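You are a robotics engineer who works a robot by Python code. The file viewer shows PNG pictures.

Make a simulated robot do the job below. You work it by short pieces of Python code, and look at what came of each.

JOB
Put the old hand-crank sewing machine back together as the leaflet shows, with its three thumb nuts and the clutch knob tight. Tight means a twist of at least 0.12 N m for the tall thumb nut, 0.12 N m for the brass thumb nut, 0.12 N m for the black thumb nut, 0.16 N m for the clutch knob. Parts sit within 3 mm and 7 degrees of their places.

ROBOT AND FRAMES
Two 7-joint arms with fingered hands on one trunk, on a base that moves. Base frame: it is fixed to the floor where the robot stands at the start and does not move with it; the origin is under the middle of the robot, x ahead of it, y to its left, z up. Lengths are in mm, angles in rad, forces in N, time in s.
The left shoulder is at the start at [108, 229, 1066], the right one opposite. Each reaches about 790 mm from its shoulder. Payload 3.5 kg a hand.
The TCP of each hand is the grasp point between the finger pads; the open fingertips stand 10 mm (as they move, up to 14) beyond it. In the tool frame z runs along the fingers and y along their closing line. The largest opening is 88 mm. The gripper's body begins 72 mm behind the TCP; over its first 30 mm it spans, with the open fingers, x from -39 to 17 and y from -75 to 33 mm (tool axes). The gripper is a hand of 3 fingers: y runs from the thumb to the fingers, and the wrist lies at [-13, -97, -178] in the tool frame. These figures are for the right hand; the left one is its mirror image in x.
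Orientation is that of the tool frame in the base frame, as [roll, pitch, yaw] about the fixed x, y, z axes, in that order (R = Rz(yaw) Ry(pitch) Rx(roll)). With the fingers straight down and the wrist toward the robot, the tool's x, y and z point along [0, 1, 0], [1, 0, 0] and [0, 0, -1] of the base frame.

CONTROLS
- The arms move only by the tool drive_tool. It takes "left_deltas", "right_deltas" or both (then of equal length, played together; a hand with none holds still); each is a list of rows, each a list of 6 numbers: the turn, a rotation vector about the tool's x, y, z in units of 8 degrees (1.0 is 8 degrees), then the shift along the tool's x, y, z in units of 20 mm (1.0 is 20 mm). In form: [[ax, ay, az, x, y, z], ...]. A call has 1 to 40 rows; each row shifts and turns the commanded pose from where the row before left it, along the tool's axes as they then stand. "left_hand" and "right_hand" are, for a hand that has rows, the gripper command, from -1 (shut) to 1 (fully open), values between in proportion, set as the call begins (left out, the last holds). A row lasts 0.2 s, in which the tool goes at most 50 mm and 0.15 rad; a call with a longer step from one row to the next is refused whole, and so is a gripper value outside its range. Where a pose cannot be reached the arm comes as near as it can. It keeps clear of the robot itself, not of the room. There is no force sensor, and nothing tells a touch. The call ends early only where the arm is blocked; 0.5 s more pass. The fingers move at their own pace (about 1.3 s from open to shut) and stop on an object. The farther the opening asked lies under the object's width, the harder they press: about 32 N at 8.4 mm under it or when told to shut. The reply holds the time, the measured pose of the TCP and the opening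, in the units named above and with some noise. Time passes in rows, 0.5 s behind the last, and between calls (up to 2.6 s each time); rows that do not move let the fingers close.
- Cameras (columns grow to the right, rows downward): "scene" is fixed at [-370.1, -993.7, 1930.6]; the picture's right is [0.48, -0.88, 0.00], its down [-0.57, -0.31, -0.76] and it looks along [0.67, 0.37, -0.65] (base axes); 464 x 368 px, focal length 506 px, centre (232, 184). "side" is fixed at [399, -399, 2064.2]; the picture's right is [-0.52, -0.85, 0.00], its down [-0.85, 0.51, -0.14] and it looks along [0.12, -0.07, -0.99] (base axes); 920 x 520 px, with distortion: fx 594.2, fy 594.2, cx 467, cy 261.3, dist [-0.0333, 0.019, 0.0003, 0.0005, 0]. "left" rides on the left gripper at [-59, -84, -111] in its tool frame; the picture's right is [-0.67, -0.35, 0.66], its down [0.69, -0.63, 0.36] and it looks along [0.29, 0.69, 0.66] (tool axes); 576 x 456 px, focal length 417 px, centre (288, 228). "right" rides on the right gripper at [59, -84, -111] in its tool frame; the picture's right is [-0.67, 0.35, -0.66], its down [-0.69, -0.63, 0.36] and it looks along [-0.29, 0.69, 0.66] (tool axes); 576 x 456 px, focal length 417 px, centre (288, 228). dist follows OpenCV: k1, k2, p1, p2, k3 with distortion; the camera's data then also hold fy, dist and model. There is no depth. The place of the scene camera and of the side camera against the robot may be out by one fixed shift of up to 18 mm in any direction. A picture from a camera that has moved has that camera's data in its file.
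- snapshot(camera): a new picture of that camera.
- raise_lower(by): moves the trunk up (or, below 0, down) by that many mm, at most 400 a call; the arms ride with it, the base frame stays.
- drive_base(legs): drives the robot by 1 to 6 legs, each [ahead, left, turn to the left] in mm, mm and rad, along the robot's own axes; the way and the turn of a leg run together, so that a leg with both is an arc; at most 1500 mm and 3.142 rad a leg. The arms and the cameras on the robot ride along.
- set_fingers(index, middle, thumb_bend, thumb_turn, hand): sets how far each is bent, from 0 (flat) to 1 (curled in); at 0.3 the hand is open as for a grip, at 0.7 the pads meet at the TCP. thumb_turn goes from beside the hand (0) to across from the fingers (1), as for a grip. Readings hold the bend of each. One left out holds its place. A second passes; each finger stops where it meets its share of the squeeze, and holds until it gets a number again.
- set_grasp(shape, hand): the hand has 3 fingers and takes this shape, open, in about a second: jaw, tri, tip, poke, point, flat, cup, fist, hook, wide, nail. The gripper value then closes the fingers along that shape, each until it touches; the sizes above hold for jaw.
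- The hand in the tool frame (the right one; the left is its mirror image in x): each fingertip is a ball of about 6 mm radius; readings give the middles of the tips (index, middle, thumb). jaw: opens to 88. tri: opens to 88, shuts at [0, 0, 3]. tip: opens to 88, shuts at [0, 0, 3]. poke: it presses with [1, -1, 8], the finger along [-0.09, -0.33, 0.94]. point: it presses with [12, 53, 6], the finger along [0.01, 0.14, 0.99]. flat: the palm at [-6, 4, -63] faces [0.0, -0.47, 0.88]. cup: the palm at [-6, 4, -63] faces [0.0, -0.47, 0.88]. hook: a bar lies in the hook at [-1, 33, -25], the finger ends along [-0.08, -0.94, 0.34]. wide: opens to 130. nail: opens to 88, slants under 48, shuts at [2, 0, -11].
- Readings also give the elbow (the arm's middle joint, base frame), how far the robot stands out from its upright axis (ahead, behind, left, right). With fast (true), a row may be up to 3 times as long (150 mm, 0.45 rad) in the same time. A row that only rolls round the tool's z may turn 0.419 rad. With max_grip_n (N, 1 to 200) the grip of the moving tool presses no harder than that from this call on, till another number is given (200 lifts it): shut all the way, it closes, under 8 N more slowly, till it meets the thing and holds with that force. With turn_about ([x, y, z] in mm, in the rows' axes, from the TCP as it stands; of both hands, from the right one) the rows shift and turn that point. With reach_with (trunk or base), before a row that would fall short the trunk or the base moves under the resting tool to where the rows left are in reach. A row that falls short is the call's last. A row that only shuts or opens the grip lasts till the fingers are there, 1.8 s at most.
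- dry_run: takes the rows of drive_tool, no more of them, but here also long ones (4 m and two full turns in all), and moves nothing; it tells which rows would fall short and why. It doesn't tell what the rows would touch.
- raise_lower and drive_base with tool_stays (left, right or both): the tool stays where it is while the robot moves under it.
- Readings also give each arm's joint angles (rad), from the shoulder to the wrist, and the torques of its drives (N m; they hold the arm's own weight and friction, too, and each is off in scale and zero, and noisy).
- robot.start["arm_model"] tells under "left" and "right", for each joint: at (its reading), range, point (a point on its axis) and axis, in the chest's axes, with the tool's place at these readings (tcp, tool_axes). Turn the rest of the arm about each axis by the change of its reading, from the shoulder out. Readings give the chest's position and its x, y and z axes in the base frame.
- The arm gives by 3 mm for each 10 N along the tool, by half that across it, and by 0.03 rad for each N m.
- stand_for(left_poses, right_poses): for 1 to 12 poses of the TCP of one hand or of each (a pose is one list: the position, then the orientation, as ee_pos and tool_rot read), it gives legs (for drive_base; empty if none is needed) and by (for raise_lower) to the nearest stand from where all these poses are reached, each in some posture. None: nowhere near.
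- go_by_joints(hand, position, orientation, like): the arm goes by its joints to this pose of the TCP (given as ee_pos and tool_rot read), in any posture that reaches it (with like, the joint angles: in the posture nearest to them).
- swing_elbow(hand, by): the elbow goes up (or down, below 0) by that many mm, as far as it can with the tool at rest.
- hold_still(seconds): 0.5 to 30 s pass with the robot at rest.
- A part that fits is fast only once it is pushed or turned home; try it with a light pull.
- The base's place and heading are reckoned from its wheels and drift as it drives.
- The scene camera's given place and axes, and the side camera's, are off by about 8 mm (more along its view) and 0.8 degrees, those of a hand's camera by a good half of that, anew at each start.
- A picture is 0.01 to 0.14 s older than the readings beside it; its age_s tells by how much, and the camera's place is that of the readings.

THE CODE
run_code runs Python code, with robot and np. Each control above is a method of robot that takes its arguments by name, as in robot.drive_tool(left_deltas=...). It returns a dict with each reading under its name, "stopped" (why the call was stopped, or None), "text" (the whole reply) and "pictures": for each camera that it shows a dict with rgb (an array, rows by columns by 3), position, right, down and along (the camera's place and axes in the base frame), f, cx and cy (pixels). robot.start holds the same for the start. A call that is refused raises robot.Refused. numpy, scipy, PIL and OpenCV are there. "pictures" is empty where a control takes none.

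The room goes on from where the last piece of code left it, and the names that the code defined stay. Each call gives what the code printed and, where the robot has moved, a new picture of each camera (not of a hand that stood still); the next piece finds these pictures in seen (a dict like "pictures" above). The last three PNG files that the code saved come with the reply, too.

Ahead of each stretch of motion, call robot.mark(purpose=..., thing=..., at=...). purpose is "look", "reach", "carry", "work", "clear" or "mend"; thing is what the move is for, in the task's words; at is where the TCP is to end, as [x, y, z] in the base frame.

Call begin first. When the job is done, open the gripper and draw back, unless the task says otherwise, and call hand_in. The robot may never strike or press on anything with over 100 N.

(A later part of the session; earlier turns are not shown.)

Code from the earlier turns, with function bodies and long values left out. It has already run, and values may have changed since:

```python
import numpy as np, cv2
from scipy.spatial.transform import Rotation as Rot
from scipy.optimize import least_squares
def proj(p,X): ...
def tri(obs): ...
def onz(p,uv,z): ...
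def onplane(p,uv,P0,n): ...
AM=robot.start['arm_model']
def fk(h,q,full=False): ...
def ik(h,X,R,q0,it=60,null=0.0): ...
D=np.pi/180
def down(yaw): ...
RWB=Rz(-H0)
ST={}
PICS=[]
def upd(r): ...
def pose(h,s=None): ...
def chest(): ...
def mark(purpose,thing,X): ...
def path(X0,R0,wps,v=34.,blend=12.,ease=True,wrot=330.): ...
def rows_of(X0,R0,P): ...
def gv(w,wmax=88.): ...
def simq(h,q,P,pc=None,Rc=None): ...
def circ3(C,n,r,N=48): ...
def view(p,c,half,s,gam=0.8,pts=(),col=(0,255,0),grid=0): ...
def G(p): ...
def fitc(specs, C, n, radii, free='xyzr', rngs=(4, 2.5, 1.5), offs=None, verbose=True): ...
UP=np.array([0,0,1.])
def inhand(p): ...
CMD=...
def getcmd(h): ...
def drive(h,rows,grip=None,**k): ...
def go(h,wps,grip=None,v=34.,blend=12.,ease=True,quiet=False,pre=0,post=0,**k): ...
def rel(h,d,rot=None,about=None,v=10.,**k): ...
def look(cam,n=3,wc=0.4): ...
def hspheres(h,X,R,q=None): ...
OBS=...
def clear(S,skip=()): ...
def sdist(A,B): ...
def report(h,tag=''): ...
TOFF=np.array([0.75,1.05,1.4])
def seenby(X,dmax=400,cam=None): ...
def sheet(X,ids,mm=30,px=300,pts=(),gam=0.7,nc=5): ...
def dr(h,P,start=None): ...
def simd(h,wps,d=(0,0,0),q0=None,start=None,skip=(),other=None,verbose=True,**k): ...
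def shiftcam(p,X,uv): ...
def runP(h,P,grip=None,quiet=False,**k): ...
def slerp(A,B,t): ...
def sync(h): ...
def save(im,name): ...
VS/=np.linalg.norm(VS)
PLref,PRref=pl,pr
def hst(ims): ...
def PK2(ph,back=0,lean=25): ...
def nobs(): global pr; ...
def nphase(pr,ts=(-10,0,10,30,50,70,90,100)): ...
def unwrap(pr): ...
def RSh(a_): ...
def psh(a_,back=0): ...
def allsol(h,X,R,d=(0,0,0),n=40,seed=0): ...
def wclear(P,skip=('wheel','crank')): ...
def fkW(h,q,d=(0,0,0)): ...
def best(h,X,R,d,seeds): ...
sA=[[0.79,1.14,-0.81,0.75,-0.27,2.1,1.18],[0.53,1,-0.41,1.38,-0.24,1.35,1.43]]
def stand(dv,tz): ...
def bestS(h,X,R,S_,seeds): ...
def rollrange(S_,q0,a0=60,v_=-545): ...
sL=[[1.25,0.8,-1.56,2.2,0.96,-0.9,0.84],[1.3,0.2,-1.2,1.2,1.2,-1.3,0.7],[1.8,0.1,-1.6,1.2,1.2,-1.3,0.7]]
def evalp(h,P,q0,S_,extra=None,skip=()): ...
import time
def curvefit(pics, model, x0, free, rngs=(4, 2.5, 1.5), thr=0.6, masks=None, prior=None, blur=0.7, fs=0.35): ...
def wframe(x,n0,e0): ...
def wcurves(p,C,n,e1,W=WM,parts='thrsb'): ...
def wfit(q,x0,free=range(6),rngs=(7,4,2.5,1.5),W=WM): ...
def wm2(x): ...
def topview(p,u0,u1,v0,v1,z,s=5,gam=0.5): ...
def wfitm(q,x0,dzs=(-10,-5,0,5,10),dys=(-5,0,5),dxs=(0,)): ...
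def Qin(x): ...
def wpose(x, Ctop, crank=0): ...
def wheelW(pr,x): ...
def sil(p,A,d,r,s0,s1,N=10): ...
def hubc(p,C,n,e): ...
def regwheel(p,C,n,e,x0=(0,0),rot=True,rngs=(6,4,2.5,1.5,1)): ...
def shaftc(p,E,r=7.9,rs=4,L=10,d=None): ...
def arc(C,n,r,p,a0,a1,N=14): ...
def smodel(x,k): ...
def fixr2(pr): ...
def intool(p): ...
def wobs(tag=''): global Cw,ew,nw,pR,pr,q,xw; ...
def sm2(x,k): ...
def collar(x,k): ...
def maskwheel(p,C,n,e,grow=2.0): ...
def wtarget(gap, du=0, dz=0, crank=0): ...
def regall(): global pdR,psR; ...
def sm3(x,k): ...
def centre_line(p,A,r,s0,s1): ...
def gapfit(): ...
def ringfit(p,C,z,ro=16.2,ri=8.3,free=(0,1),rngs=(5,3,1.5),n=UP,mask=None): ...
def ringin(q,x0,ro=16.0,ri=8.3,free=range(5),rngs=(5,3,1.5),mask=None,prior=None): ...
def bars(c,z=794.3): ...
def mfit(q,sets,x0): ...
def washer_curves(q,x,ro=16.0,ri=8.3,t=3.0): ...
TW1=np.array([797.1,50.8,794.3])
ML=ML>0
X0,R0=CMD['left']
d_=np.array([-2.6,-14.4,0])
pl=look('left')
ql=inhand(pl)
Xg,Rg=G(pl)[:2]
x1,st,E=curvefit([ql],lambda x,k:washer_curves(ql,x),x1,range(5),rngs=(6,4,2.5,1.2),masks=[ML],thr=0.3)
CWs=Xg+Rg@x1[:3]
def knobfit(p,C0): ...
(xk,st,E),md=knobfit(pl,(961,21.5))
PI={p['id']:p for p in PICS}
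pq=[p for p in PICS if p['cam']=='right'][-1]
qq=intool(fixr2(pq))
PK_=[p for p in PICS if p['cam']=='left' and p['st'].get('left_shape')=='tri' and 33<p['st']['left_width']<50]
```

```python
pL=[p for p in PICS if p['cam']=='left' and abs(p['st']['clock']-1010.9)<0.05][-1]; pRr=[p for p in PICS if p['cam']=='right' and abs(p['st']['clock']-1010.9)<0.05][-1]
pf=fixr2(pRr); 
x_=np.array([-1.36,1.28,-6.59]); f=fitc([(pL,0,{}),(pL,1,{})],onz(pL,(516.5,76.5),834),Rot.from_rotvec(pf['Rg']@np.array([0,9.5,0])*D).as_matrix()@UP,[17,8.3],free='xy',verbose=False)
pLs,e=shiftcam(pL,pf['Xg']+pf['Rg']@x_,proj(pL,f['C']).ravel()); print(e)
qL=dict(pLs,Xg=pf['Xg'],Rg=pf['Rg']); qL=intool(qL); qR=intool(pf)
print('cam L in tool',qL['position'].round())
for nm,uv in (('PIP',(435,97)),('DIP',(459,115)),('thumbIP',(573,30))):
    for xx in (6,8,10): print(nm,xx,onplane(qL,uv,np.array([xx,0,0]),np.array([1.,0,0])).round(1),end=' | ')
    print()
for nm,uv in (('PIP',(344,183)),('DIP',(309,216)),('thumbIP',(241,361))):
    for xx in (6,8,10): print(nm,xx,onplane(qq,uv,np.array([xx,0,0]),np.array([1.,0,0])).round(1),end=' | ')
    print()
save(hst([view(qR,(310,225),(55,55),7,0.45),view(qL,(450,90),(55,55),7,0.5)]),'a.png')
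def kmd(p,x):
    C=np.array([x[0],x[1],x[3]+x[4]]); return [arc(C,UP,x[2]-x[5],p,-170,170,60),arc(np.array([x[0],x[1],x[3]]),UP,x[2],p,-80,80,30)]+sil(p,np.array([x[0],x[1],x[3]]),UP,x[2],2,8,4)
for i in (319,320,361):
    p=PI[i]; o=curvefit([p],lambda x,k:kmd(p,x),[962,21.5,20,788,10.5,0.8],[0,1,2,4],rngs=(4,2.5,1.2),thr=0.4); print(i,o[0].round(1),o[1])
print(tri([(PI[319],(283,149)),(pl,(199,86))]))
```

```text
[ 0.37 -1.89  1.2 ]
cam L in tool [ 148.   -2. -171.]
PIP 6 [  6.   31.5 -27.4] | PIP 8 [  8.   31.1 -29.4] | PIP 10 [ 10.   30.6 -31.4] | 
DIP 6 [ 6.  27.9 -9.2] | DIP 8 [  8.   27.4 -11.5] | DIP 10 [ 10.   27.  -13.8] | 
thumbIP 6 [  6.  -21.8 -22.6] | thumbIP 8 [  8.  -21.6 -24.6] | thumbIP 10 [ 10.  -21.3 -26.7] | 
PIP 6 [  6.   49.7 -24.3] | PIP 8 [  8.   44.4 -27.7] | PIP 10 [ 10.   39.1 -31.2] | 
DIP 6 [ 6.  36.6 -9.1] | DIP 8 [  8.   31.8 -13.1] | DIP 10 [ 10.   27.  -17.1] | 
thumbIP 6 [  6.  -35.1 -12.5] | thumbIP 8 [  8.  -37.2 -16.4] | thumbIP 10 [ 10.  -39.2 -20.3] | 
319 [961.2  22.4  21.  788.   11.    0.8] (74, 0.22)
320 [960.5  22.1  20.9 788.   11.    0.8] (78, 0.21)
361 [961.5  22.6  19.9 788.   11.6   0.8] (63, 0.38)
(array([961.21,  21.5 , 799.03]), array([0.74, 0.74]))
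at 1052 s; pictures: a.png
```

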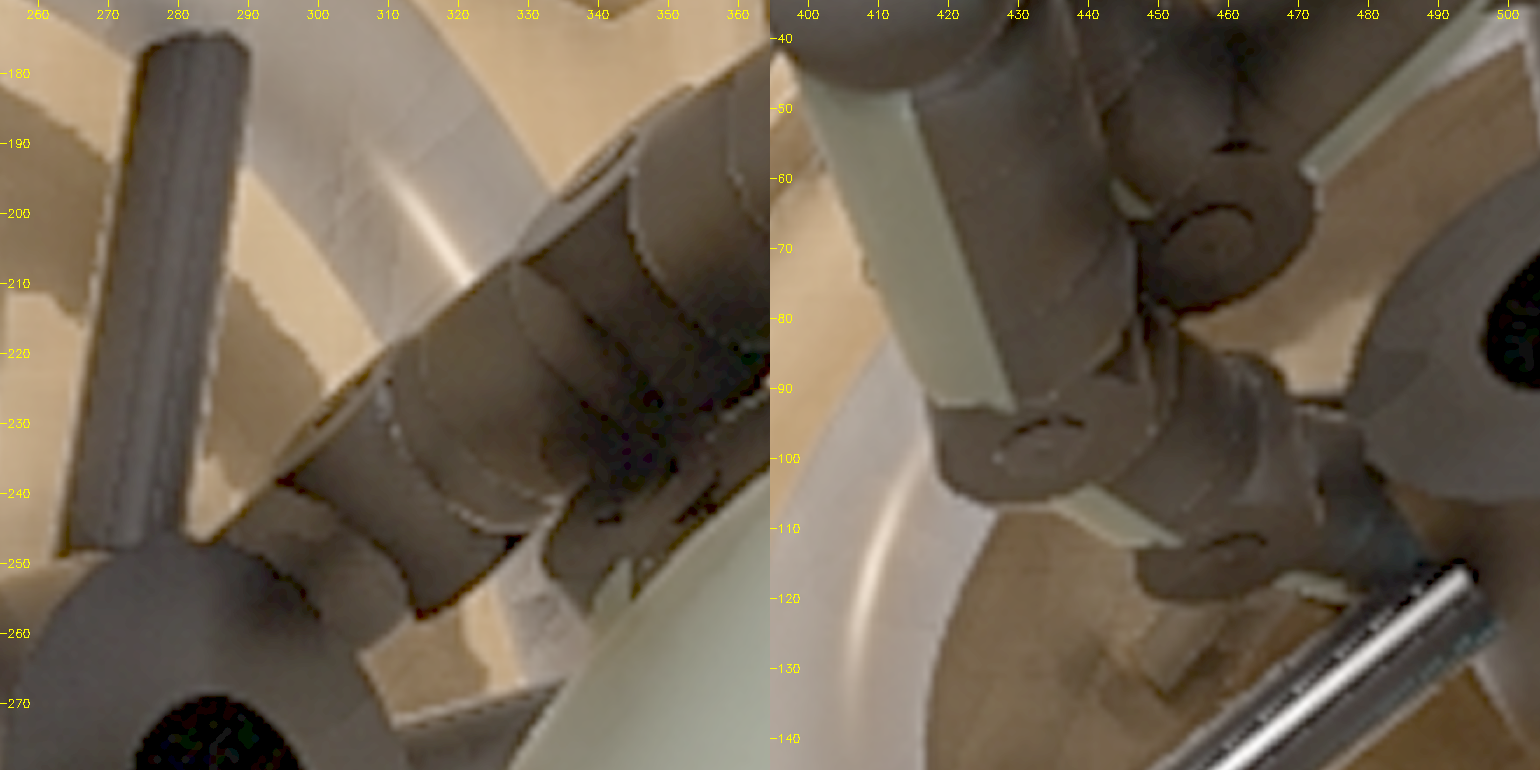

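```python
def rollrange(S_,q0,a0=60,v_=-531,show=False):
    pc,Rc=S_; lo,hi=np.array(AM['right']['range']).T; out=[]
    X=np.array([942.3,v_,1024.5]); q0=bestS('right',X,RSh(a0),S_,[q0])[1]; mq=0
    for sg in(-1,1):
        q=q0.copy(); a_=a0
        while abs(a_-a0)<400:
            q2,e=ik('right',Rc.T@(X-pc),Rc.T@RSh(a_+sg*8),q,30)
            if e>0.6 or np.minimum(q2-lo,hi-q2).min()<0.1 or np.abs(q2-q).max()>0.4: break
            mq=max(mq,np.abs(q2-q).max()); q=q2; a_+=sg*8
            if show and a_%32==28: print(a_,q.round(2),(Rc@fk('right',q,True)[2][3]+pc).round())
        out.append(a_)
    return out,round(float(mq),2)
for tz in (0,-50,-100):
    for dv in (-110,-160,-200,-230,-260,-290,-330):
        S_=stand(dv,tz)
        print(dv,tz,'roll',rollrange(S_,sA[1]),'| L felt',max(bestS('left',(975.6,330,783),down(y_),S_,sL)[0] for y_ in(20,45)),'spool',bestS('left',(839,361,815),down(45),S_,sL)[0],'boss',bestS('left',(942,-402,1150),down(-50),S_,sL)[0])
```

```text
-110 0 roll ([-12, 108], 0.31) | L felt 1.13 spool 0.63 boss 0.7
-160 0 roll ([-28, 108], 0.32) | L felt 1.22 spool 0.76 boss 0.87
-200 0 roll ([-36, 108], 0.26) | L felt 1.07 spool 0.78 boss 0.91
-230 0 roll ([-52, 108], 0.25) | L felt 0.91 spool 0.8 boss 0.94
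-260 0 roll ([-276, 116], 0.23) | L felt 0.69 spool 0.84 boss 0.87
-290 0 roll ([-276, 116], 0.25) | L felt 0.18 spool 0.9 boss 0.81
-330 0 roll ([-276, 132], 0.36) | L felt -0.47 spool 0.65 boss 0.74
-110 -50 roll ([-28, 108], 0.26) | L felt 0.93 spool 0.49 boss 0.71
-160 -50 roll ([-44, 108], 0.25) | L felt 1.02 spool 0.53 boss 0.8
-200 -50 roll ([-68, 108], 0.25) | L felt 1.02 spool 0.55 boss 0.87
-230 -50 roll ([-276, 108], 0.25) | L felt 1.05 spool 0.59 boss 0.85
-260 -50 roll ([-284, 108], 0.25) | L felt 1.0 spool 0.63 boss 0.81
-290 -50 roll ([-284, 116], 0.38) | L felt 0.8 spool 0.71 boss 0.77
-330 -50 roll ([-292, 116], 0.37) | L felt 0.16 spool 0.89 boss 0.71
-110 -100 roll ([-44, 100], 0.28) | L felt 0.74 spool 0.21 boss 0.58
-160 -100 roll ([-68, 100], 0.31) | L felt 0.81 spool 0.27 boss 0.75
-200 -100 roll ([-284, 108], 0.27) | L felt 0.82 spool 0.34 boss 0.77
-230 -100 roll ([-292, 100], 0.22) | L felt 0.84 spool 0.38 boss 0.72
-260 -100 roll ([-292, 100], 0.22) | L felt 0.88 spool 0.43 boss 0.67
-290 -100 roll ([-292, 100], 0.25) | L felt 0.93 spool 0.49 boss 0.62
-330 -100 roll ([-292, 180], 0.36) | L felt 0.7 spool 0.45 boss 0.56
at 1052 s; pictures: none, as the robot has not moved
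```

```python
HUB=np.array([942.3,-515.5,1024.4])   # centre of the hub's outer face
def sdwheel(P):
    d=P-(HUB+VS*11.7); ax=d@VS; rad=np.linalg.norm(d-ax[:,None]*VS,axis=1)
    return np.minimum(np.hypot(rad-62,ax)-8,np.maximum(rad-62,np.abs(ax)-3.5))
def sdcrank(P):
    A=HUB-UP*62; t=np.clip((A-P)@VS,-5,36); return np.linalg.norm(P-(A-t[:,None]*VS),axis=1)-8.5
OBS['wheel']=sdwheel; OBS['crank']=sdcrank
X0,R0=CMD['right']; RTW=down(62); XTW=np.array([796,48,838.])
qs=np.array(ST['right_joint angles']); S_=chest()
w0=(X0-VS*32,R0)
rg=np.random.default_rng(3); res=[]; t0=time.time()
while time.time()-t0<30:
    w1=(np.array([rg.uniform(800,850),rg.uniform(-570,-530),rg.uniform(1000,1040)]),Rot.from_rotvec(rg.normal(0,5,3)*D).as_matrix()@R0)
    w2=(np.array([rg.uniform(780,830),rg.uniform(-200,-80),rg.uniform(900,990)]),Rot.from_rotvec(rg.normal(0,7,3)*D).as_matrix()@slerp(RTW,R0,rg.uniform(0.55,0.95)))
    P=path(X0,R0,[w0,w1,w2,(XTW,RTW)],v=44,blend=40)
    c=min(clear(hspheres('right',*P_),('board','table','shaft') if i<6 else ('board',))[0]+(25 if i<6 else 0) for i,P_ in enumerate(P) if i>2)
    if c<22: continue
    o=evalp('right',P,qs,S_)
    if o is None: continue
    Q,m,dq=o; res.append((m,dq,c,len(P),np.abs(np.diff(Q,axis=0)).sum(),w1,w2,Q))
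res.sort(key=lambda r:-(min(r[0],0.3)*3-r[1]*2-r[4]*0.05-r[3]*0.01))
print(len(res))
for r in res[:4]: print(np.round(r[:5],2),r[5][0].round(),r[6][0].round(),r[6][1][:,2].round(2),r[6][1][:,1].round(2),r[7][-1].round(2))
wr=[w0,res[0][5],res[0][6],(XTW,RTW)]
Xl,Rl=CMD['left']; wl=[(Xl+[0,0,22],Rl),((915,235,900),down(0))]
Pl,Ql=simd('left',wl,v=34,skip=('board','table'))
Pr,Qr=simd('right',wr,v=44,blend=40,other=hspheres('left',*Pl[-1])); print(Qr[::3].round(2)); print(dr('right',Pr)['text'][:200])
```

```text
401
[ 0.31  0.17 23.   26.   10.35] [ 846. -535. 1002.] [789. -97. 985.] [ 0.1   0.97 -0.22] [0.47 0.14 0.87] [ 1.31 -0.09 -1.31  1.39  1.04 -1.25  1.04]
[ 0.33  0.18 24.1  25.   10.29] [ 846. -534. 1001.] [ 787. -105.  986.] [ 0.1   0.97 -0.23] [0.39 0.18 0.91] [ 1.36 -0.08 -1.36  1.39  1.06 -1.2   1.07]
[ 0.34  0.18 25.6  25.   10.49] [ 833. -531. 1024.] [ 780. -103.  952.] [ 0.    0.96 -0.27] [0.49 0.23 0.84] [ 1.46 -0.06 -1.44  1.39  1.09 -1.12  1.13]
[ 0.3   0.18 33.3  25.   10.11] [ 838. -532. 1002.] [791. -90. 933.] [ 0.14  0.93 -0.35] [0.48 0.25 0.84] [ 1.26 -0.1  -1.26  1.39  1.01 -1.29  1.  ]
left rows 10 err 0.2 dq 0.16 m 0.06 min|q6| 0.59 q [ 0.95  1.81 -1.26  1.97  1.27 -0.59  0.96] elb [ 578.  323. 1217.] 
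    clear [] 
right rows 26 err 0.0 dq 0.17 m 0.31 min|q6| 0.0 q [ 1.31 -0.09 -1.31  1.39  1.04 -1.25  1.04] elb [ 765. -331. 1026.] 
    clear [(-9.2, 'shaft', 0, 0), (10.1, 'wheel', 0, 3), (39.8, 'board', 0, 25)] other 116
[[ 0.55  1.07 -0.56  1.22 -0.2   1.64  1.09]
 [ 0.22  1.2  -0.45  1.51 -0.14  1.62  0.91]
 [ 0.18  1.15 -0.51  1.88 -0.    1.17  0.89]
 [ 0.28  0.94 -0.67  2.09  0.07  0.67  0.89]
 [ 0.38  0.6  -0.84  2.11  0.09  0.25  0.87]
 [ 0.52  0.42 -0.97  2.06  0.15 -0.15  0.92]
 [ 0.8   0.36 -1.12  2.01  0.37 -0.63  1.03]
 [ 1.07  0.19 -1.24  1.81  0.68 -1.02  1.1 ]
 [ 1.29 -0.05 -1.31  1.44  1.   -1.23  1.05]]
every row is in reach
right fingertips at the last pose, as now bent (base frame): [[699.0, -416.0, 835.0], [673.0, -437.0, 878.0], [646.0, -441.0, 836.0]]
at 1052 s; pictures: scene, side
```

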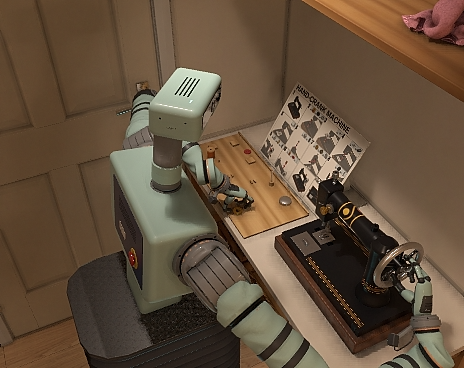

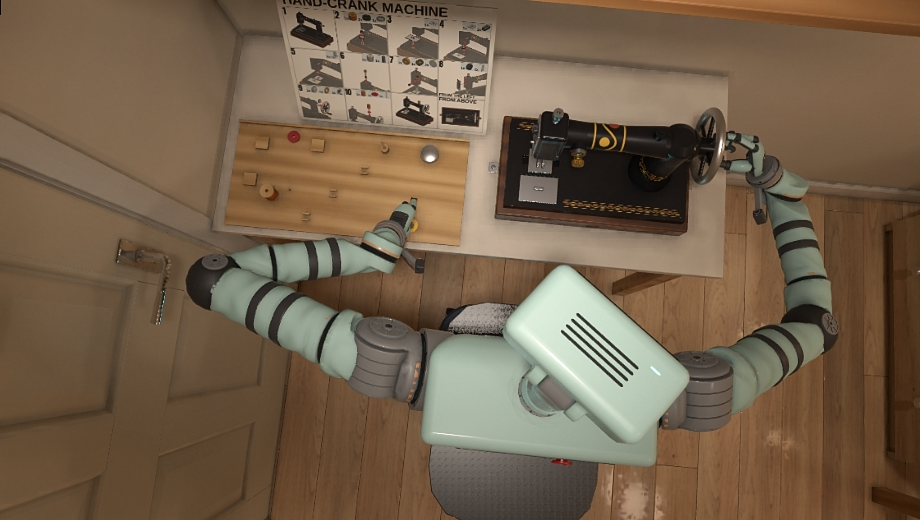

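```python
def run2(Pl,Pr,gl=None,gr=None,**k):
    rl=rows_of(*CMD['left'],Pl) if Pl else []; rr=rows_of(*CMD['right'],Pr) if Pr else []; n=max(len(rl),len(rr)); assert n<=40,n
    a_=dict(k)
    if Pl: a_['left_deltas']=rl+[[0]*6]*(n-len(rl))
    if Pr: a_['right_deltas']=rr+[[0]*6]*(n-len(rr))
    if gl is not None: a_['left_hand']=gl
    if gr is not None: a_['right_hand']=gr
    r=upd(robot.drive_tool(**a_))
    for h,P_ in(('left',Pl),('right',Pr)):
        if not P_: continue
        CMD[h]=P_[-1]
        if r.get('stopped') or np.linalg.norm(pose(h)[0]-CMD[h][0])>12: print('!!',r['text'][:300]); CMD[h]=getcmd(h)[:2]
        report(h); print('     elb',(RWB@np.array(ST[h+'_elbow'])).round(),'q',np.array(ST[h+'_joint angles']))
    return r
def simP(h,P,skip=(),other=None,q0=None,S_=None,extra=None):
    S_=S_ or chest(); pc,Rc=S_; o=simq(h,np.array(ST[h+'_joint angles'] if q0 is None else q0),P,pc,Rc); Q=np.array([a_ for a_,e in o]); lo,hi=np.array(AM[h]['range']).T; best={}; so=1e9
    for i,((X,R),qq) in enumerate(zip(P,Q)):
        S=hspheres(h,X,R); e=Rc@fk(h,qq,True)[2][3]+pc; w=S[12,:3]; S=np.r_[S,[np.r_[w+(e-w)*t,45 if t<0.9 else 55] for t in(0.2,0.4,0.6,0.8,1)]]
        if extra is not None: S=np.r_[S,np.c_[X+extra[:,:3]@R.T,extra[:,3]]]
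        for k,f in OBS.items():
            if k in skip: continue
            d_=f(S[:,:3])-S[:,3]; c=(round(float(d_.min()),1),k,int(d_.argmin()),i)
            if k not in best or c[0]<best[k][0]: best[k]=c
        if other is not None: so=min(so,sdist(S,other[min(i,len(other)-1)] if isinstance(other,list) else other))
    m=float(np.minimum(Q-lo,hi-Q).min()); err=max(e for a_,e in o)
    print(h,'rows',len(P),'err',round(err,1),'dq',np.abs(np.diff(Q,axis=0)).max().round(2) if len(Q)>1 else 0,'m',round(m,2),'q',Q[-1].round(2),'\n    clear',sorted(c for c in best.values() if c[0]<35),'' if other is None else 'other %.0f'%so)
    return Q,m,err,best
Pr=[(X0-VS*s_,R0) for s_ in (3,11,22)]+path(X0-VS*22,R0,[(X0-VS*38+[-25,0,-3],R0),(np.array([836,-540,1005.]),res[3][5][1]),res[3][6],(XTW,RTW)],v=44,blend=35,ease=False)
Pr=Pr[:-1]+[((Pr[-2][0]+2*Pr[-1][0])/3,slerp(Pr[-2][1],Pr[-1][1],0.67)),Pr[-1]]
Pl=[(Xl+[0,0,4],Rl),(Xl+[1,3,13],Rl)]+path(Xl+[1,3,13],Rl,[((915,235,900),down(0))],v=34)
Ql,ml,el,_=simP('left',Pl,skip=('board','table')); Qr,mr,er,_=simP('right',Pr,skip=('shaft',),other=[hspheres('left',*p_) for p_ in Pl])
t_=dr('right',Pr)['text']+dr('left',Pl)['text']; print(t_.count('every row is in reach'))
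assert t_.count('every row is in reach')==2 and mr>0.2 and er<1
mark('reach','brass washer',(796,48,801))
run2(Pl,Pr,gr=gv(45))
upd(robot.set_grasp(shape='tri',hand='right')); print(sync('right'),ST['right_fingertips'])
pr=look('right'); pR=fixr2(pr); q=intool(pR)
save(view(pR,proj(pR,np.array([796,48,798.5])).ravel(),70,6,0.6,pts=[circ3((796,48,798.5),UP,16)]),'a.png')
```

```text
left rows 11 err 0.1 dq 0.17 m 0.08 q [ 0.95  1.81 -1.26  1.97  1.27 -0.59  0.96] 
    clear [] 
right rows 27 err 0.1 dq 0.18 m 0.29 q [ 1.25 -0.11 -1.26  1.39  1.01 -1.3   0.99] 
    clear [(-4.7, 'wheel', 1, 0), (2.8, 'pillar', 0, 0), (12.4, 'crank', 6, 0), (21.5, 'arm', 0, 0)] other 116
2
left t 1058.1 cmd [915. 235. 900.] rd [-1.2  0.3  0.2] G [-0.1  1.1  0.2] rot [-0.1  0.3 -0.3] w 40.3 F [ 1.6 -0.  -1.6] t567 [ 0.02 -0.08  0.03]
     elb [ 576.  321. 1220.] q [ 0.91  1.82 -1.21  1.98  1.29 -0.6   0.95]
right t 1058.1 cmd [796.  48. 838.] rd [-0.6 -0.7  0.8] G [-1.4 -0.3  1.3] rot [-0.2  0.   0. ] w 45.4 tq [9.98, -0.13, 5.33, 2.49, -0.18, 0.27, 0.04]
     elb [ 768. -333. 1029.] q [ 1.32 -0.08 -1.32  1.41  1.04 -1.26  1.06]
(array([-0.3,  0.4,  0.2]), array([-0. , -0.1,  0. ])) [[6.6, 49.0, 1.5], [-8.2, 47.1, 4.1], [-0.6, -49.5, 0.9]]
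at 1059 s; pictures: scene, right, left, side, a.png
```

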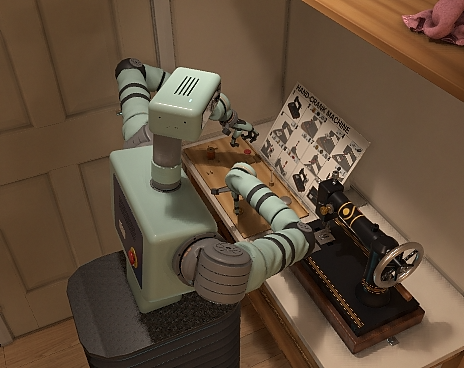

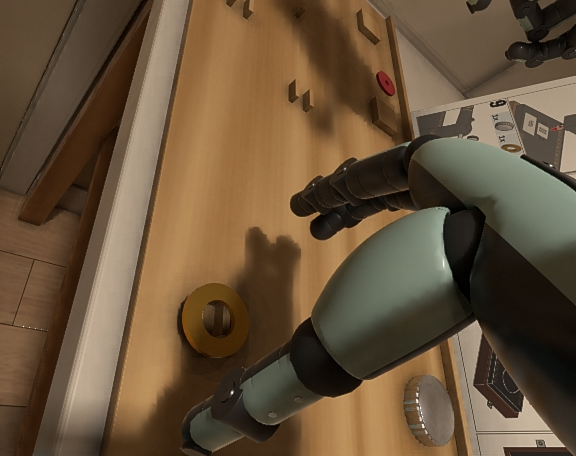

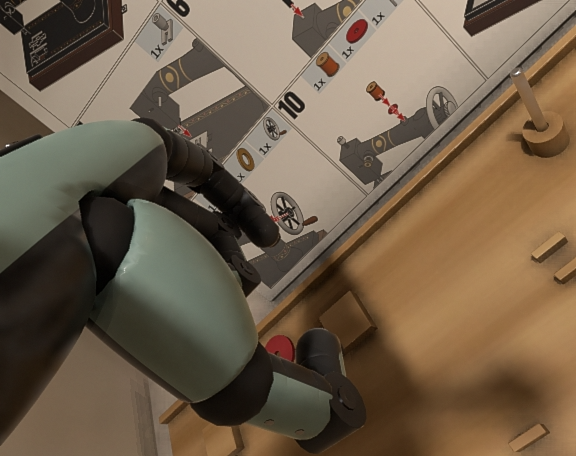

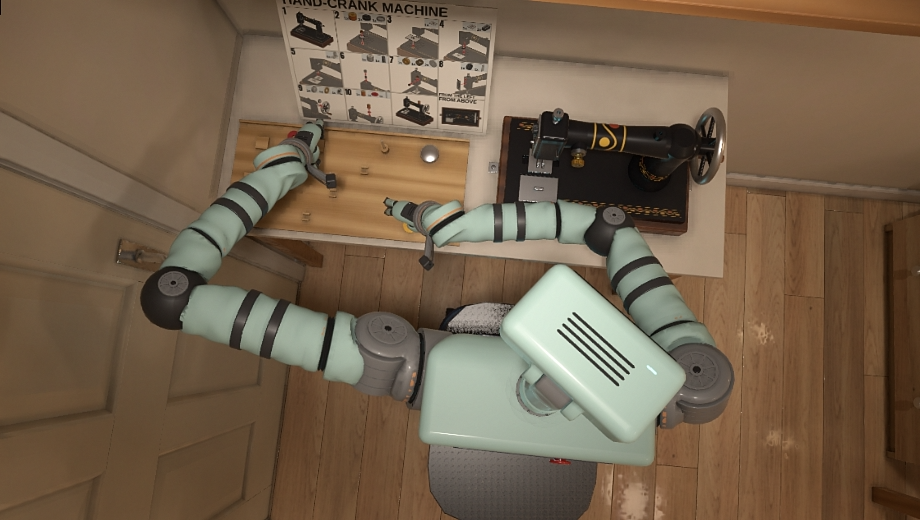

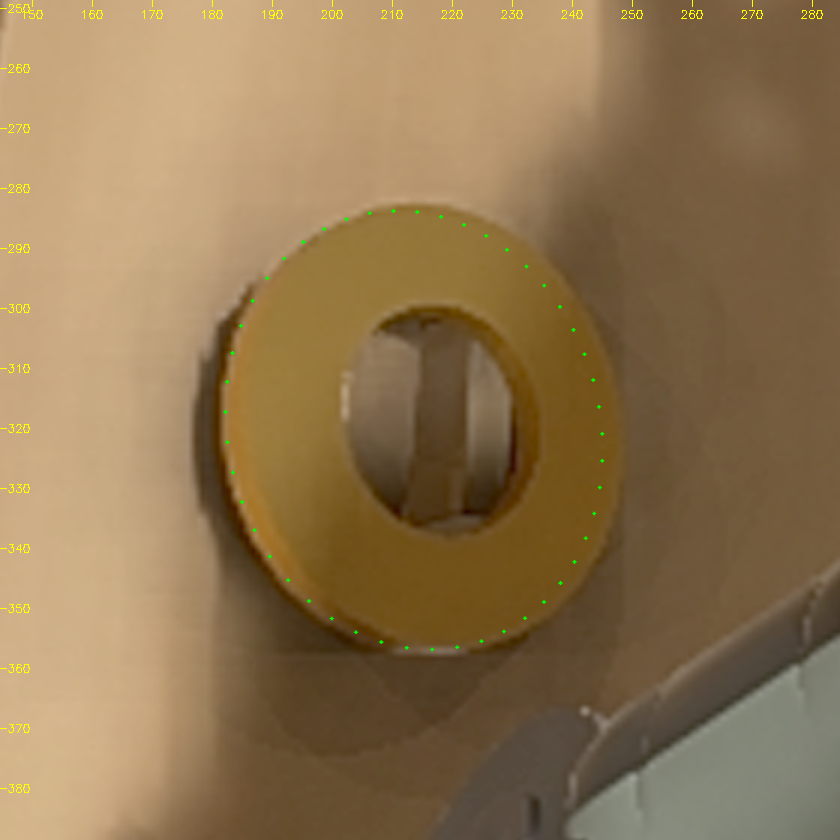

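```python
C0=onplane(q,(218,318.5),np.array([0,0,40.]),UP)
xr,st,E=curvefit([q],lambda x,k:washer_curves(q,x),[*C0,0,0],range(5),rngs=(4,2.5,1.2),thr=0.3); CW_=pR['Xg']+pR['Rg']@xr[:3]; print(xr.round(2),st,CW_.round(1),'G',pR['Xg'])
X0,R0=CMD['right']; tg=np.array([-1.1,1.9,1.8]); X1=X0+R0@(xr[:3]-tg); print(X1)
X1[2]=max(X1[2],800.3)
go('right',[(X1+[0,0,14],R0),(X1+[0,0,1.5],R0)],grip=gv(42),v=10,blend=5,pre=1)
MR=np.zeros((456,576),np.uint8); cv2.fillPoly(MR,[np.array([(576,160),(420,128),(280,225),(283,262),(305,285),(318,300),(300,318),(262,330),(228,338),(205,360),(230,400),(370,402),(480,325),(576,456)])],1); MR=MR>0
def washobs(x0,rngs=(6,4,2.5,1.2),mask=None):
    global pr,pR,q,xr
    pr=look('right'); pR=fixr2(pr); q=intool(pR)
    xr,st,E=curvefit([q],lambda x,k:washer_curves(q,x),x0,range(5),rngs=rngs,masks=[MR if mask is None else mask],thr=0.3)
    print(ST['clock'],'washer',xr.round(2),st,'w',ST['right_width'],(np.array(ST['right_fingertips'])+TOFF*np.array([-1,1,1])).round(1).tolist())
washobs([-1.1,1.9,3.3,0,0])
save(view(q,(272,295),65,7,0.55,pts=[np.concatenate(washer_curves(q,xr))]),'a.png')
```

```text
[-0.22 -0.25 36.6   0.46  0.5 ] (137, 0.13) [795.4  47.4 802.1] G [795.34  47.84 838.73]
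[793.99  46.94 803.45]
right t 1064.5 cmd [794.   46.9 805. ] rd [ 0.3 -0.4 -0.7] G [ 0.6 -1.2  0.2] rot [-0.2  0.1  0.1] w 41.7 tq [10.6, 0.75, 5.54, 2.23, -0.17, 0.2, 0.07]
     elb [ 774. -326. 1049.] q [ 1.42 -0.07 -1.51  1.36  1.03 -1.05  1.14]
1064.5 washer [-0.25  0.67  2.41  0.04  0.55] (121, 0.16) w 41.7 [[6.0, 28.0, 4.3], [-8.6, 28.4, 3.6], [-0.8, -26.6, 4.5]]
at 1064 s; pictures: scene, right, side, a.png
```

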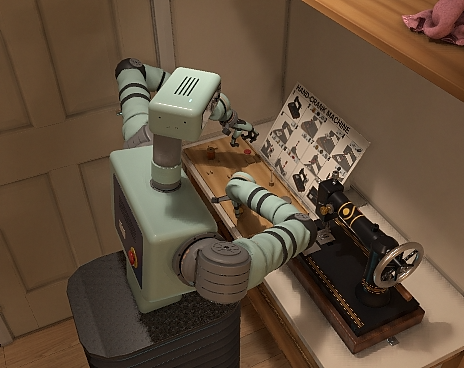

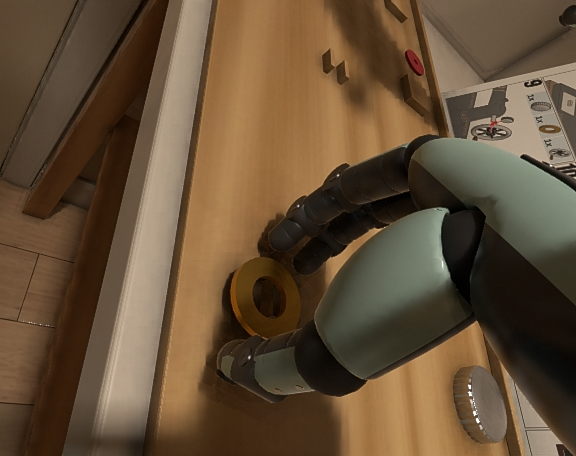

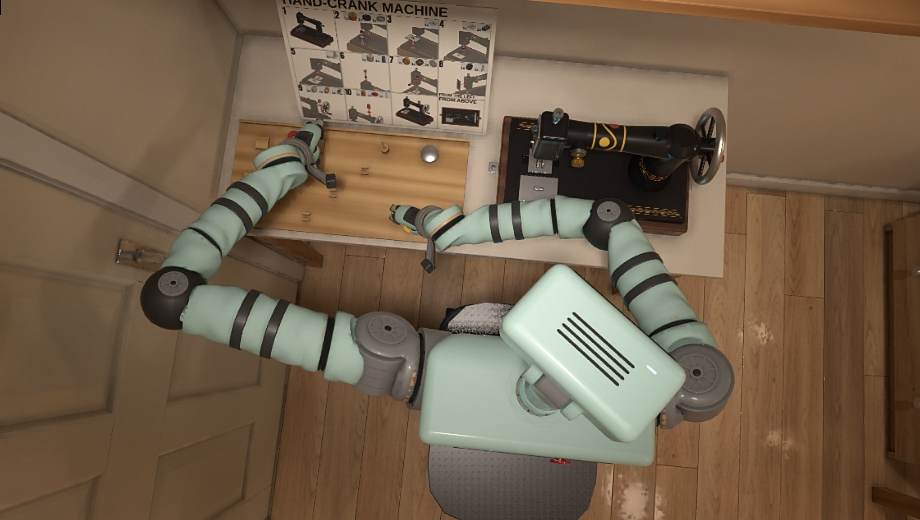

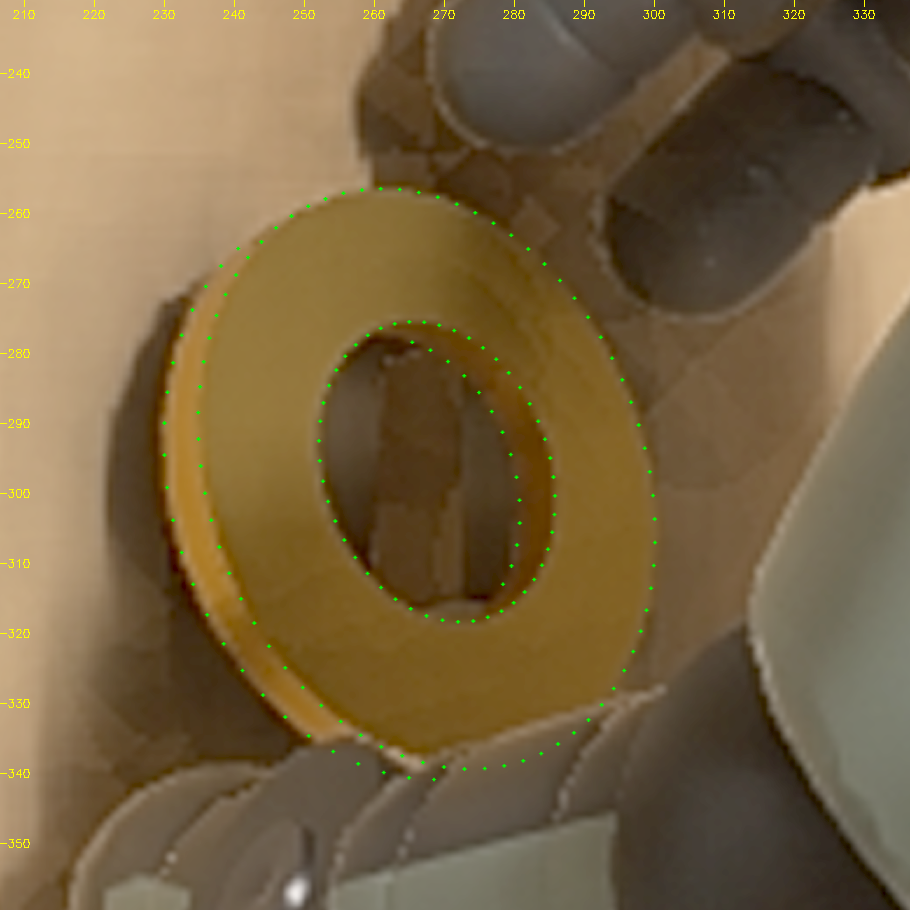

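```python
PI={p['id']:p for p in PICS}
Rall=[p for p in PICS if p['cam']=='right' and p['st']['clock']>965]
print([(p['id'],p['st']['clock']) for p in Rall])
Lall=[p for p in PICS if p['cam']=='left' and p['st']['clock']>965]; print([(p['id'],p['st']['clock']) for p in Lall])
def ringC(p,C,radii,rngs=(7,4,2.5,1.2),n=UP):
    x,st,E=curvefit([p],lambda x,k:[circ3(np.array(x[:3]),n,r_,60) for r_ in radii],np.array(C,float),[0,1],rngs=rngs,thr=0.4); return proj(p,x).ravel(),x,st
# left-camera positions of the felt and the washer at its first place
obsF=[]; 
for p in PICS:
    if p['cam']=='left' and p['st']['clock']<965:
        c=proj(p,np.array([975.6,329.9,791.5])).ravel()
        if 20<c[0]<556 and 20<c[1]<436 and (np.array([975.6,329.9,791.5])-p['position'])@p['along']>50 and np.linalg.norm(np.array([975.6,329.9,791.5])-p['position'])<300:
            g=p['rgb'][int(c[1])-6:int(c[1])+7,int(c[0])-6:int(c[0])+7].reshape(-1,3).astype(float); 
            if ((g[:,0]>1.8*g[:,1]).mean()>0.5): obsF.append(p['id'])
print(obsF)
save(sheet((975.6,329.9,791.5),obsF[:10],mm=22,px=300),'a.png')
```

```text
[(582, 970.1), (584, 971.5), (585, 971.5), (586, 973.0), (587, 973.7), (588, 974.4), (589, 975.2), (590, 976.0), (591, 976.9), (592, 978.3), (593, 983.7), (594, 987.5), (596, 989.8), (598, 991.6), (600, 992.8), (602, 992.8), (603, 994.1), (604, 995.1), (605, 996.6), (606, 998.7), (607, 1003.2), (609, 1006.2), (610, 1008.1), (611, 1009.4), (612, 1010.9), (614, 1011.7), (615, 1012.5), (616, 1014.6), (617, 1017.2), (618, 1024.2), (621, 1024.2), (622, 1025.9), (625, 1028.0), (627, 1030.1), (630, 1031.1), (631, 1033.0), (643, 1059.0), (644, 1064.5)]
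[(583, 970.1), (595, 987.5), (597, 989.8), (599, 991.6), (601, 992.8), (608, 1003.2), (613, 1010.9), (632, 1033.9), (633, 1038.6), (634, 1040.7), (635, 1043.4), (638, 1044.3), (639, 1046.7), (640, 1049.1), (641, 1050.3), (642, 1051.7)]
[37, 38, 39, 40, 41, 43, 71, 165, 167, 169, 304, 309]
at 1064 s; pictures: a.png
```

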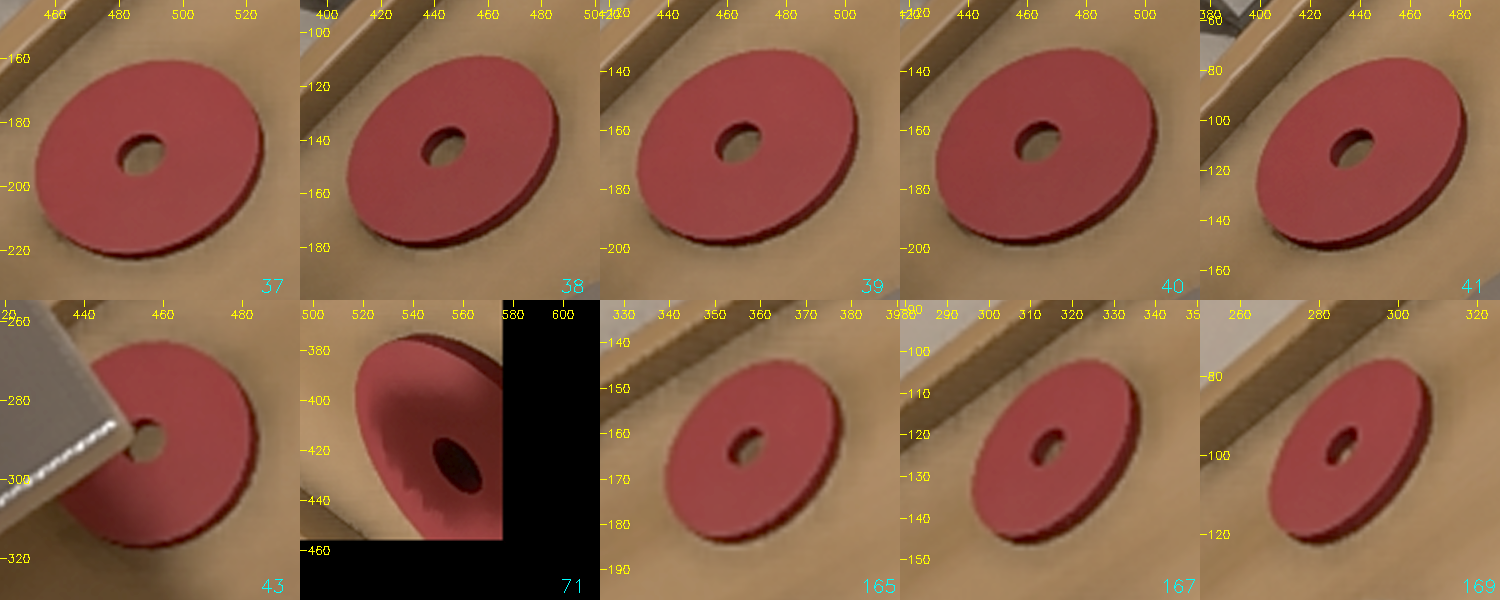

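```python
ob=[(PI[i],ringC(PI[i],(975.6,329.9,791.5),(14.9,3.1),rngs=(3,2,1.2))[0]) for i in (37,39,41,165,169,71)]
FE,e=tri(ob); print('felt',FE.round(1),e)
data=[]
def addring(i,X,radii,dz=2.5):
    p=fixr2(PI[i]); uv,x,st=ringC(p,np.array(X)+[0,0,dz],radii); data.append((i,np.array(X,float),uv)); print(i,np.round(X,1),uv.round(1),st,(x-X).round(1))
for i in (594,596,600,603,607,609,612,616): addring(i,FE,(14.9,3.1)); addring(i,(838.9,251,791.2),(16,8.3))
for i in (594,596): addring(i,(869.4,135.8,819.1),(17,8.3))
for i in (643,644): addring(i,(796,48,799.2),(16,8.3)); addring(i,(961.2,22.2,799),(20,))
addring(643,FE,(14.9,3.1))
for i,uv in ((582,(241,305.5)),(584,(265.5,292)),(592,(262,291)),(593,(263,293.5))): data.append((i,np.array([945.3,-180,1035.]),np.array(uv)))
data.append((PRref['id'],np.array([945.3,-180,1035.]),np.array([209,164.])))
def mount(pr,x):
    Xg,Rg=G(pr)[:2]; M=Rg@Rot.from_rotvec(np.array(x[3:6])*D).as_matrix()@Rg.T; q=dict(pr); q['position']=pr['position']+Rg@np.array(x[:3])
    for k in('right','down','along'): q[k]=M@pr[k]
    q['Xg'],q['Rg']=Xg,Rg; return q
def res(x,full=False):
    r=[]
    for i,X,uv in data:
        p=mount(PI[i],x); r.append((proj(p,X).ravel()-uv)*((X-p['position'])@p['along'])/417)
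    if full: return r
    return np.r_[np.concatenate(r)/0.7,np.array(x[:3])/5,np.array(x[3:])/0.8]
f=least_squares(res,np.zeros(6),loss='soft_l1'); XM=f.x; print('mount',XM.round(2),'sd',np.sqrt(np.diag(np.linalg.inv(f.jac.T@f.jac))).round(2)); print(np.round(res(XM,True),1).tolist())
qa=intool(mount(pr,XM)); qb=intool(fixr2(pr)); print('cam pos',qa['position'].round(1),qb['position'].round(1))
x2,st,E=curvefit([qa],lambda x,k:washer_curves(qa,x),[-1,2,4.5,0,0],range(5),rngs=(6,4,2.5,1.2),masks=[MR],thr=0.3); print('washer',x2.round(2),st)
tp=np.array(ST['right_fingertips']); tp2=tp+TOFF*np.array([-1,1,1])
save(view(qa,(272,295),75,6,0.55,pts=[np.concatenate([circ3(t_,qa['position']-t_,5.7,24) for t_ in tp]),np.concatenate([circ3(t_,qa['position']-t_,5.7,24) for t_ in tp2])]),'a.png')
```

```text
felt [976.7 329.9 790.7] [0.48 0.11 0.62 0.44 0.45 0.76]
594 [976.7 329.9 790.7] [290.7 141.4] (88, 0.43) [ 0.7 -0.9  2.5]
594 [838.9 251.  791.2] [109.6 152.2] (111, 0.14) [ 0.7 -0.3  2.5]
596 [976.7 329.9 790.7] [364.2  93. ] (111, 0.36) [1.9 2.  2.5]
596 [838.9 251.  791.2] [182.7  74. ] (114, 0.19) [0.3 0.6 2.5]
600 [976.7 329.9 790.7] [347.3 107.1] (112, 0.36) [2.1 1.8 2.5]
600 [838.9 251.  791.2] [163.8  97.4] (111, 0.16) [0.6 0.6 2.5]
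603 [976.7 329.9 790.7] [333.9 115.5] (108, 0.42) [0.9 0.9 2.5]
603 [838.9 251.  791.2] [149.9 111.8] (100, 0.14) [0.2 0.  2.5]
607 [976.7 329.9 790.7] [335.1 115. ] (103, 0.37) [ 1.5 -0.1  2.5]
607 [838.9 251.  791.2] [162.9 110.6] (114, 0.19) [ 0.8 -0.4  2.5]
609 [976.7 329.9 790.7] [351.6  82. ] (113, 0.37) [2.5 1.  2.5]
609 [838.9 251.  791.2] [178.6  75.2] (116, 0.17) [ 0.7 -0.1  2.5]
612 [976.7 329.9 790.7] [337.   93.8] (111, 0.38) [2.2 0.3 2.5]
612 [838.9 251.  791.2] [163.1  94.4] (113, 0.19) [ 0.6 -0.6  2.5]
616 [976.7 329.9 790.7] [281.1 132.8] (82, 0.28) [ 0.4 -0.7  2.5]
616 [838.9 251.  791.2] [134.1 150.2] (69, 0.17) [ 1.2 -0.3  2.5]
594 [869.4 135.8 819.1] [160.2 371.2] (114, 0.2) [-0.4 -2.2  2.5]
596 [869.4 135.8 819.1] [278.1 339.1] (91, 0.25) [-1.  -1.5  2.5]
643 [796.   48.  799.2] [218.6 318.3] (109, 0.2) [-0.3 -0.4  2.5]
643 [961.2  22.2 799. ] [433.9 407.9] (37, 0.27) [-2.2 -2.4  2.5]
644 [796.   48.  799.2] [269.5 296.5] (111, 0.16) [-0.7 -0.7  2.5]
644 [961.2  22.2 799. ] [489.4 403.2] (47, 0.27) [ 1.8 -3.4  2.5]
643 [976.7 329.9 790.7] [386.6  82.4] (113, 0.2) [4.  1.9 2.5]
mount [ 1.03 -1.47  5.49 -0.4  -0.22 -0.71] sd [0.62 0.41 0.65 0.11 0.18 0.09]
[[0.2, -0.3], [-0.0, -0.2], [0.2, 1.0], [-0.2, 0.6], [-0.2, 0.9], [-0.4, 0.5], [0.4, 0.8], [0.1, 0.3], [-0.0, -0.2], [-0.4, -0.3], [-0.3, 0.0], [-0.4, -0.1], [-0.4, -0.3], [-0.2, -0.4], [0.7, -0.0], [-0.3, -0.4], [-0.0, -1.9], [0.0, -0.4], [-0.3, 0.3], [1.1, 0.3], [-0.1, 0.2], [-0.6, -0.6], [0.1, -0.2], [-0.1, 0.6], [0.3, -0.3], [1.4, 0.6], [0.5, -0.4], [-0.1, -0.2]]
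cam pos [  58.7  -89.3 -113.8] [  59.3  -90.7 -116.3]
washer [-0.4   1.89  4.91  0.24  0.23] (123, 0.18)
at 1064 s; pictures: a.png
```

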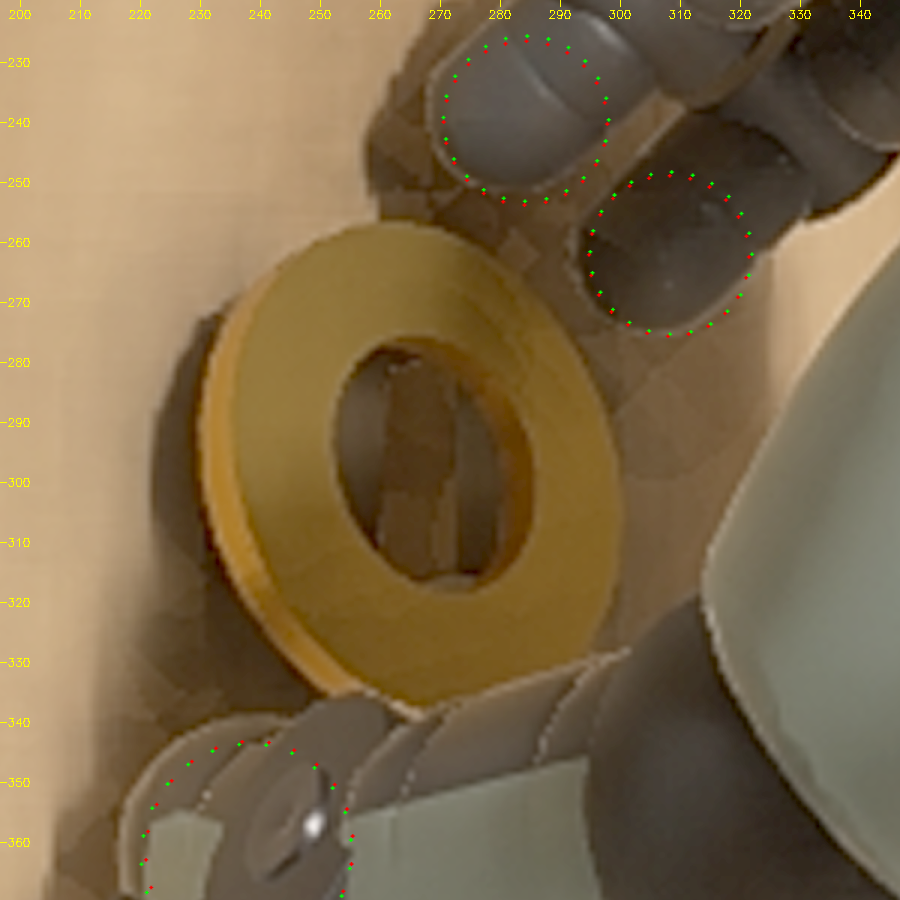

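```python
fixr_old2=fixr2
def fixr2(pr): return mount(pr,XM)
X0,R0=CMD['right']; X1=X0+R0@np.array([-0.6,0.7,3.5])
runP('right',[((X0+X1)/2,R0),(X1,R0)],grip=gv(38),quiet=True)
washobs([0.2,1.2,1.5,0,0])
drive('right',[[0]*6],grip=-1,max_grip_n=7); print(sync('right'))
MR2=np.zeros((456,576),np.uint8); cv2.fillPoly(MR2,[np.array([(576,160),(420,128),(275,225),(262,250),(268,264),(288,264),(286,278),(300,290),(318,290),(300,306),(262,312),(228,325),(215,360),(230,400),(370,402),(480,325),(576,456)])],1); MR2=MR2>0
washobs(xr,mask=MR2)
save(view(q,(272,295),65,7,0.55,pts=[np.concatenate(washer_curves(q,xr))]),'a.png')
```

```text
1065.3 washer [0.59 1.27 1.92 0.22 0.25] (118, 0.17) w 36.9 [[5.8, 25.0, 4.2], [-8.2, 25.2, 4.7], [-0.6, -24.8, 3.9]]
(array([-0.2, -0.8, -0.3]), array([-0., -0., -0.]))
1066.6 washer [1.93 0.   1.66 0.37 0.75] (86, 0.2) w 26.0 [[6.4, 19.7, 4.4], [-8.8, 19.2, 4.6], [-1.6, -17.8, 3.0]]
at 1067 s; pictures: scene, right, side, a.png
```

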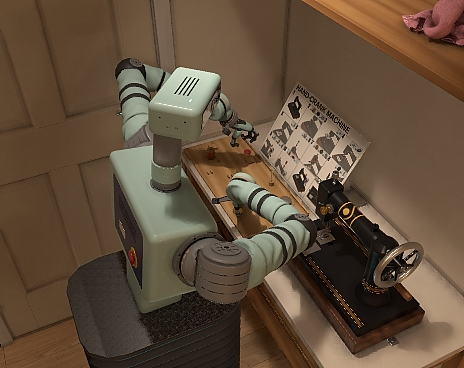

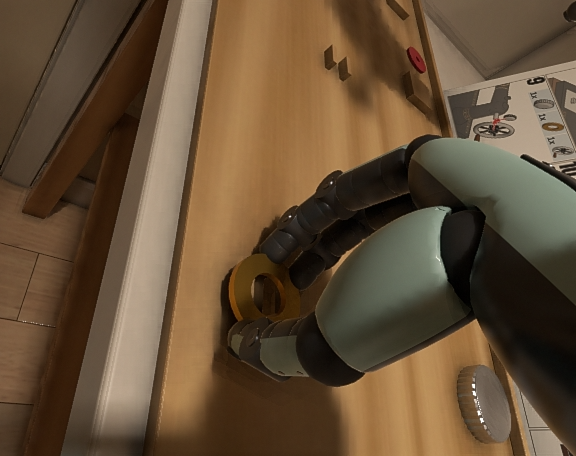

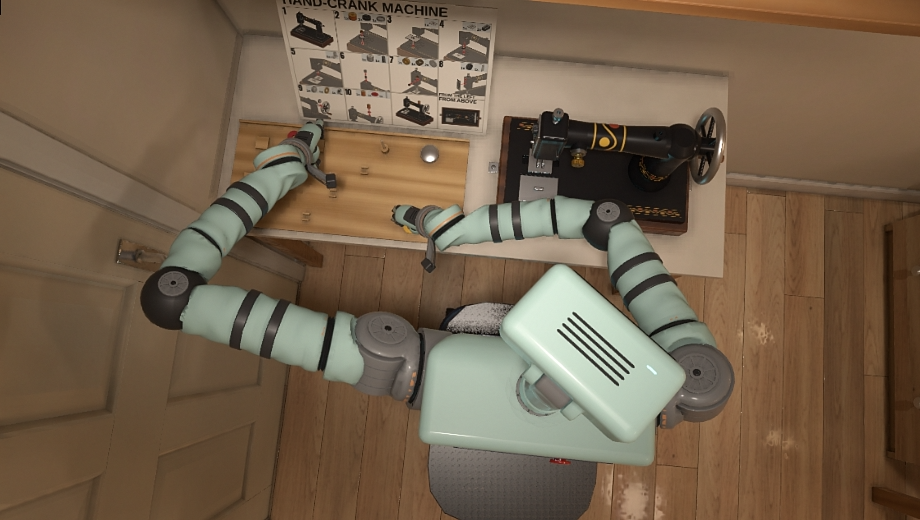

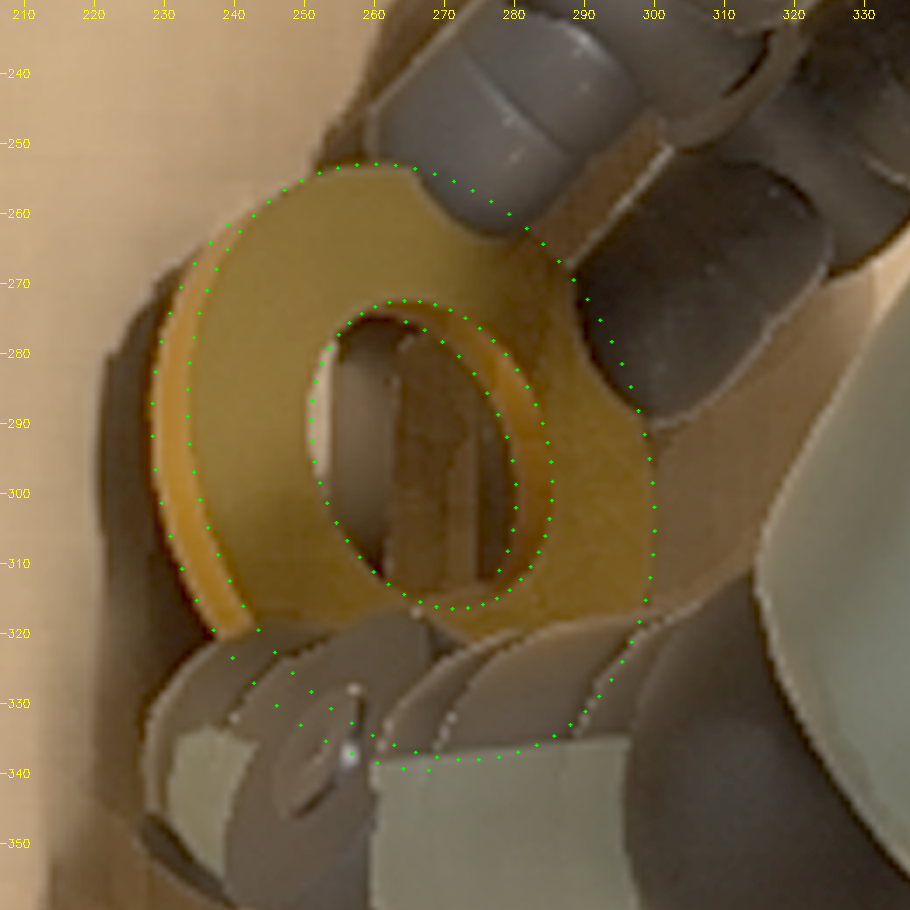

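```python
mark('carry','brass washer',HUB-VS*4)
rel('right',[0,0,10],v=7); washobs(xr,mask=MR2)
upd(robot.hold_still(seconds=1.0)); washobs(xr,mask=MR2)
save(view(q,(272,295),65,7,0.55,pts=[np.concatenate(washer_curves(q,xr))]),'a.png')
```

```text
right t 1067.9 cmd [794.6  46.5 811.1] rd [-0.3  0.5  0.8] G [ 1.6 -0.   1.3] rot [-0.1  0.1  0. ] w 19.7 tq [10.39, 0.85, 5.58, 1.48, -0.12, 0.19, 0.01]
1067.9 washer [ -6.64  16.76  22.04 -18.02 -11.69] (58, 0.32) w 19.7 [[5.0, 14.2, 3.9], [-8.2, 14.0, 3.5], [0.2, -9.8, 2.1]]
1069.3 washer [ -2.71  12.    14.1  -22.05   1.53] (58, 0.38) w 0.1 [[7.0, 3.8, 4.1], [-8.0, 2.7, 4.0], [-1.0, -2.2, 3.6]]
at 1069 s; pictures: scene, right, side, a.png
```

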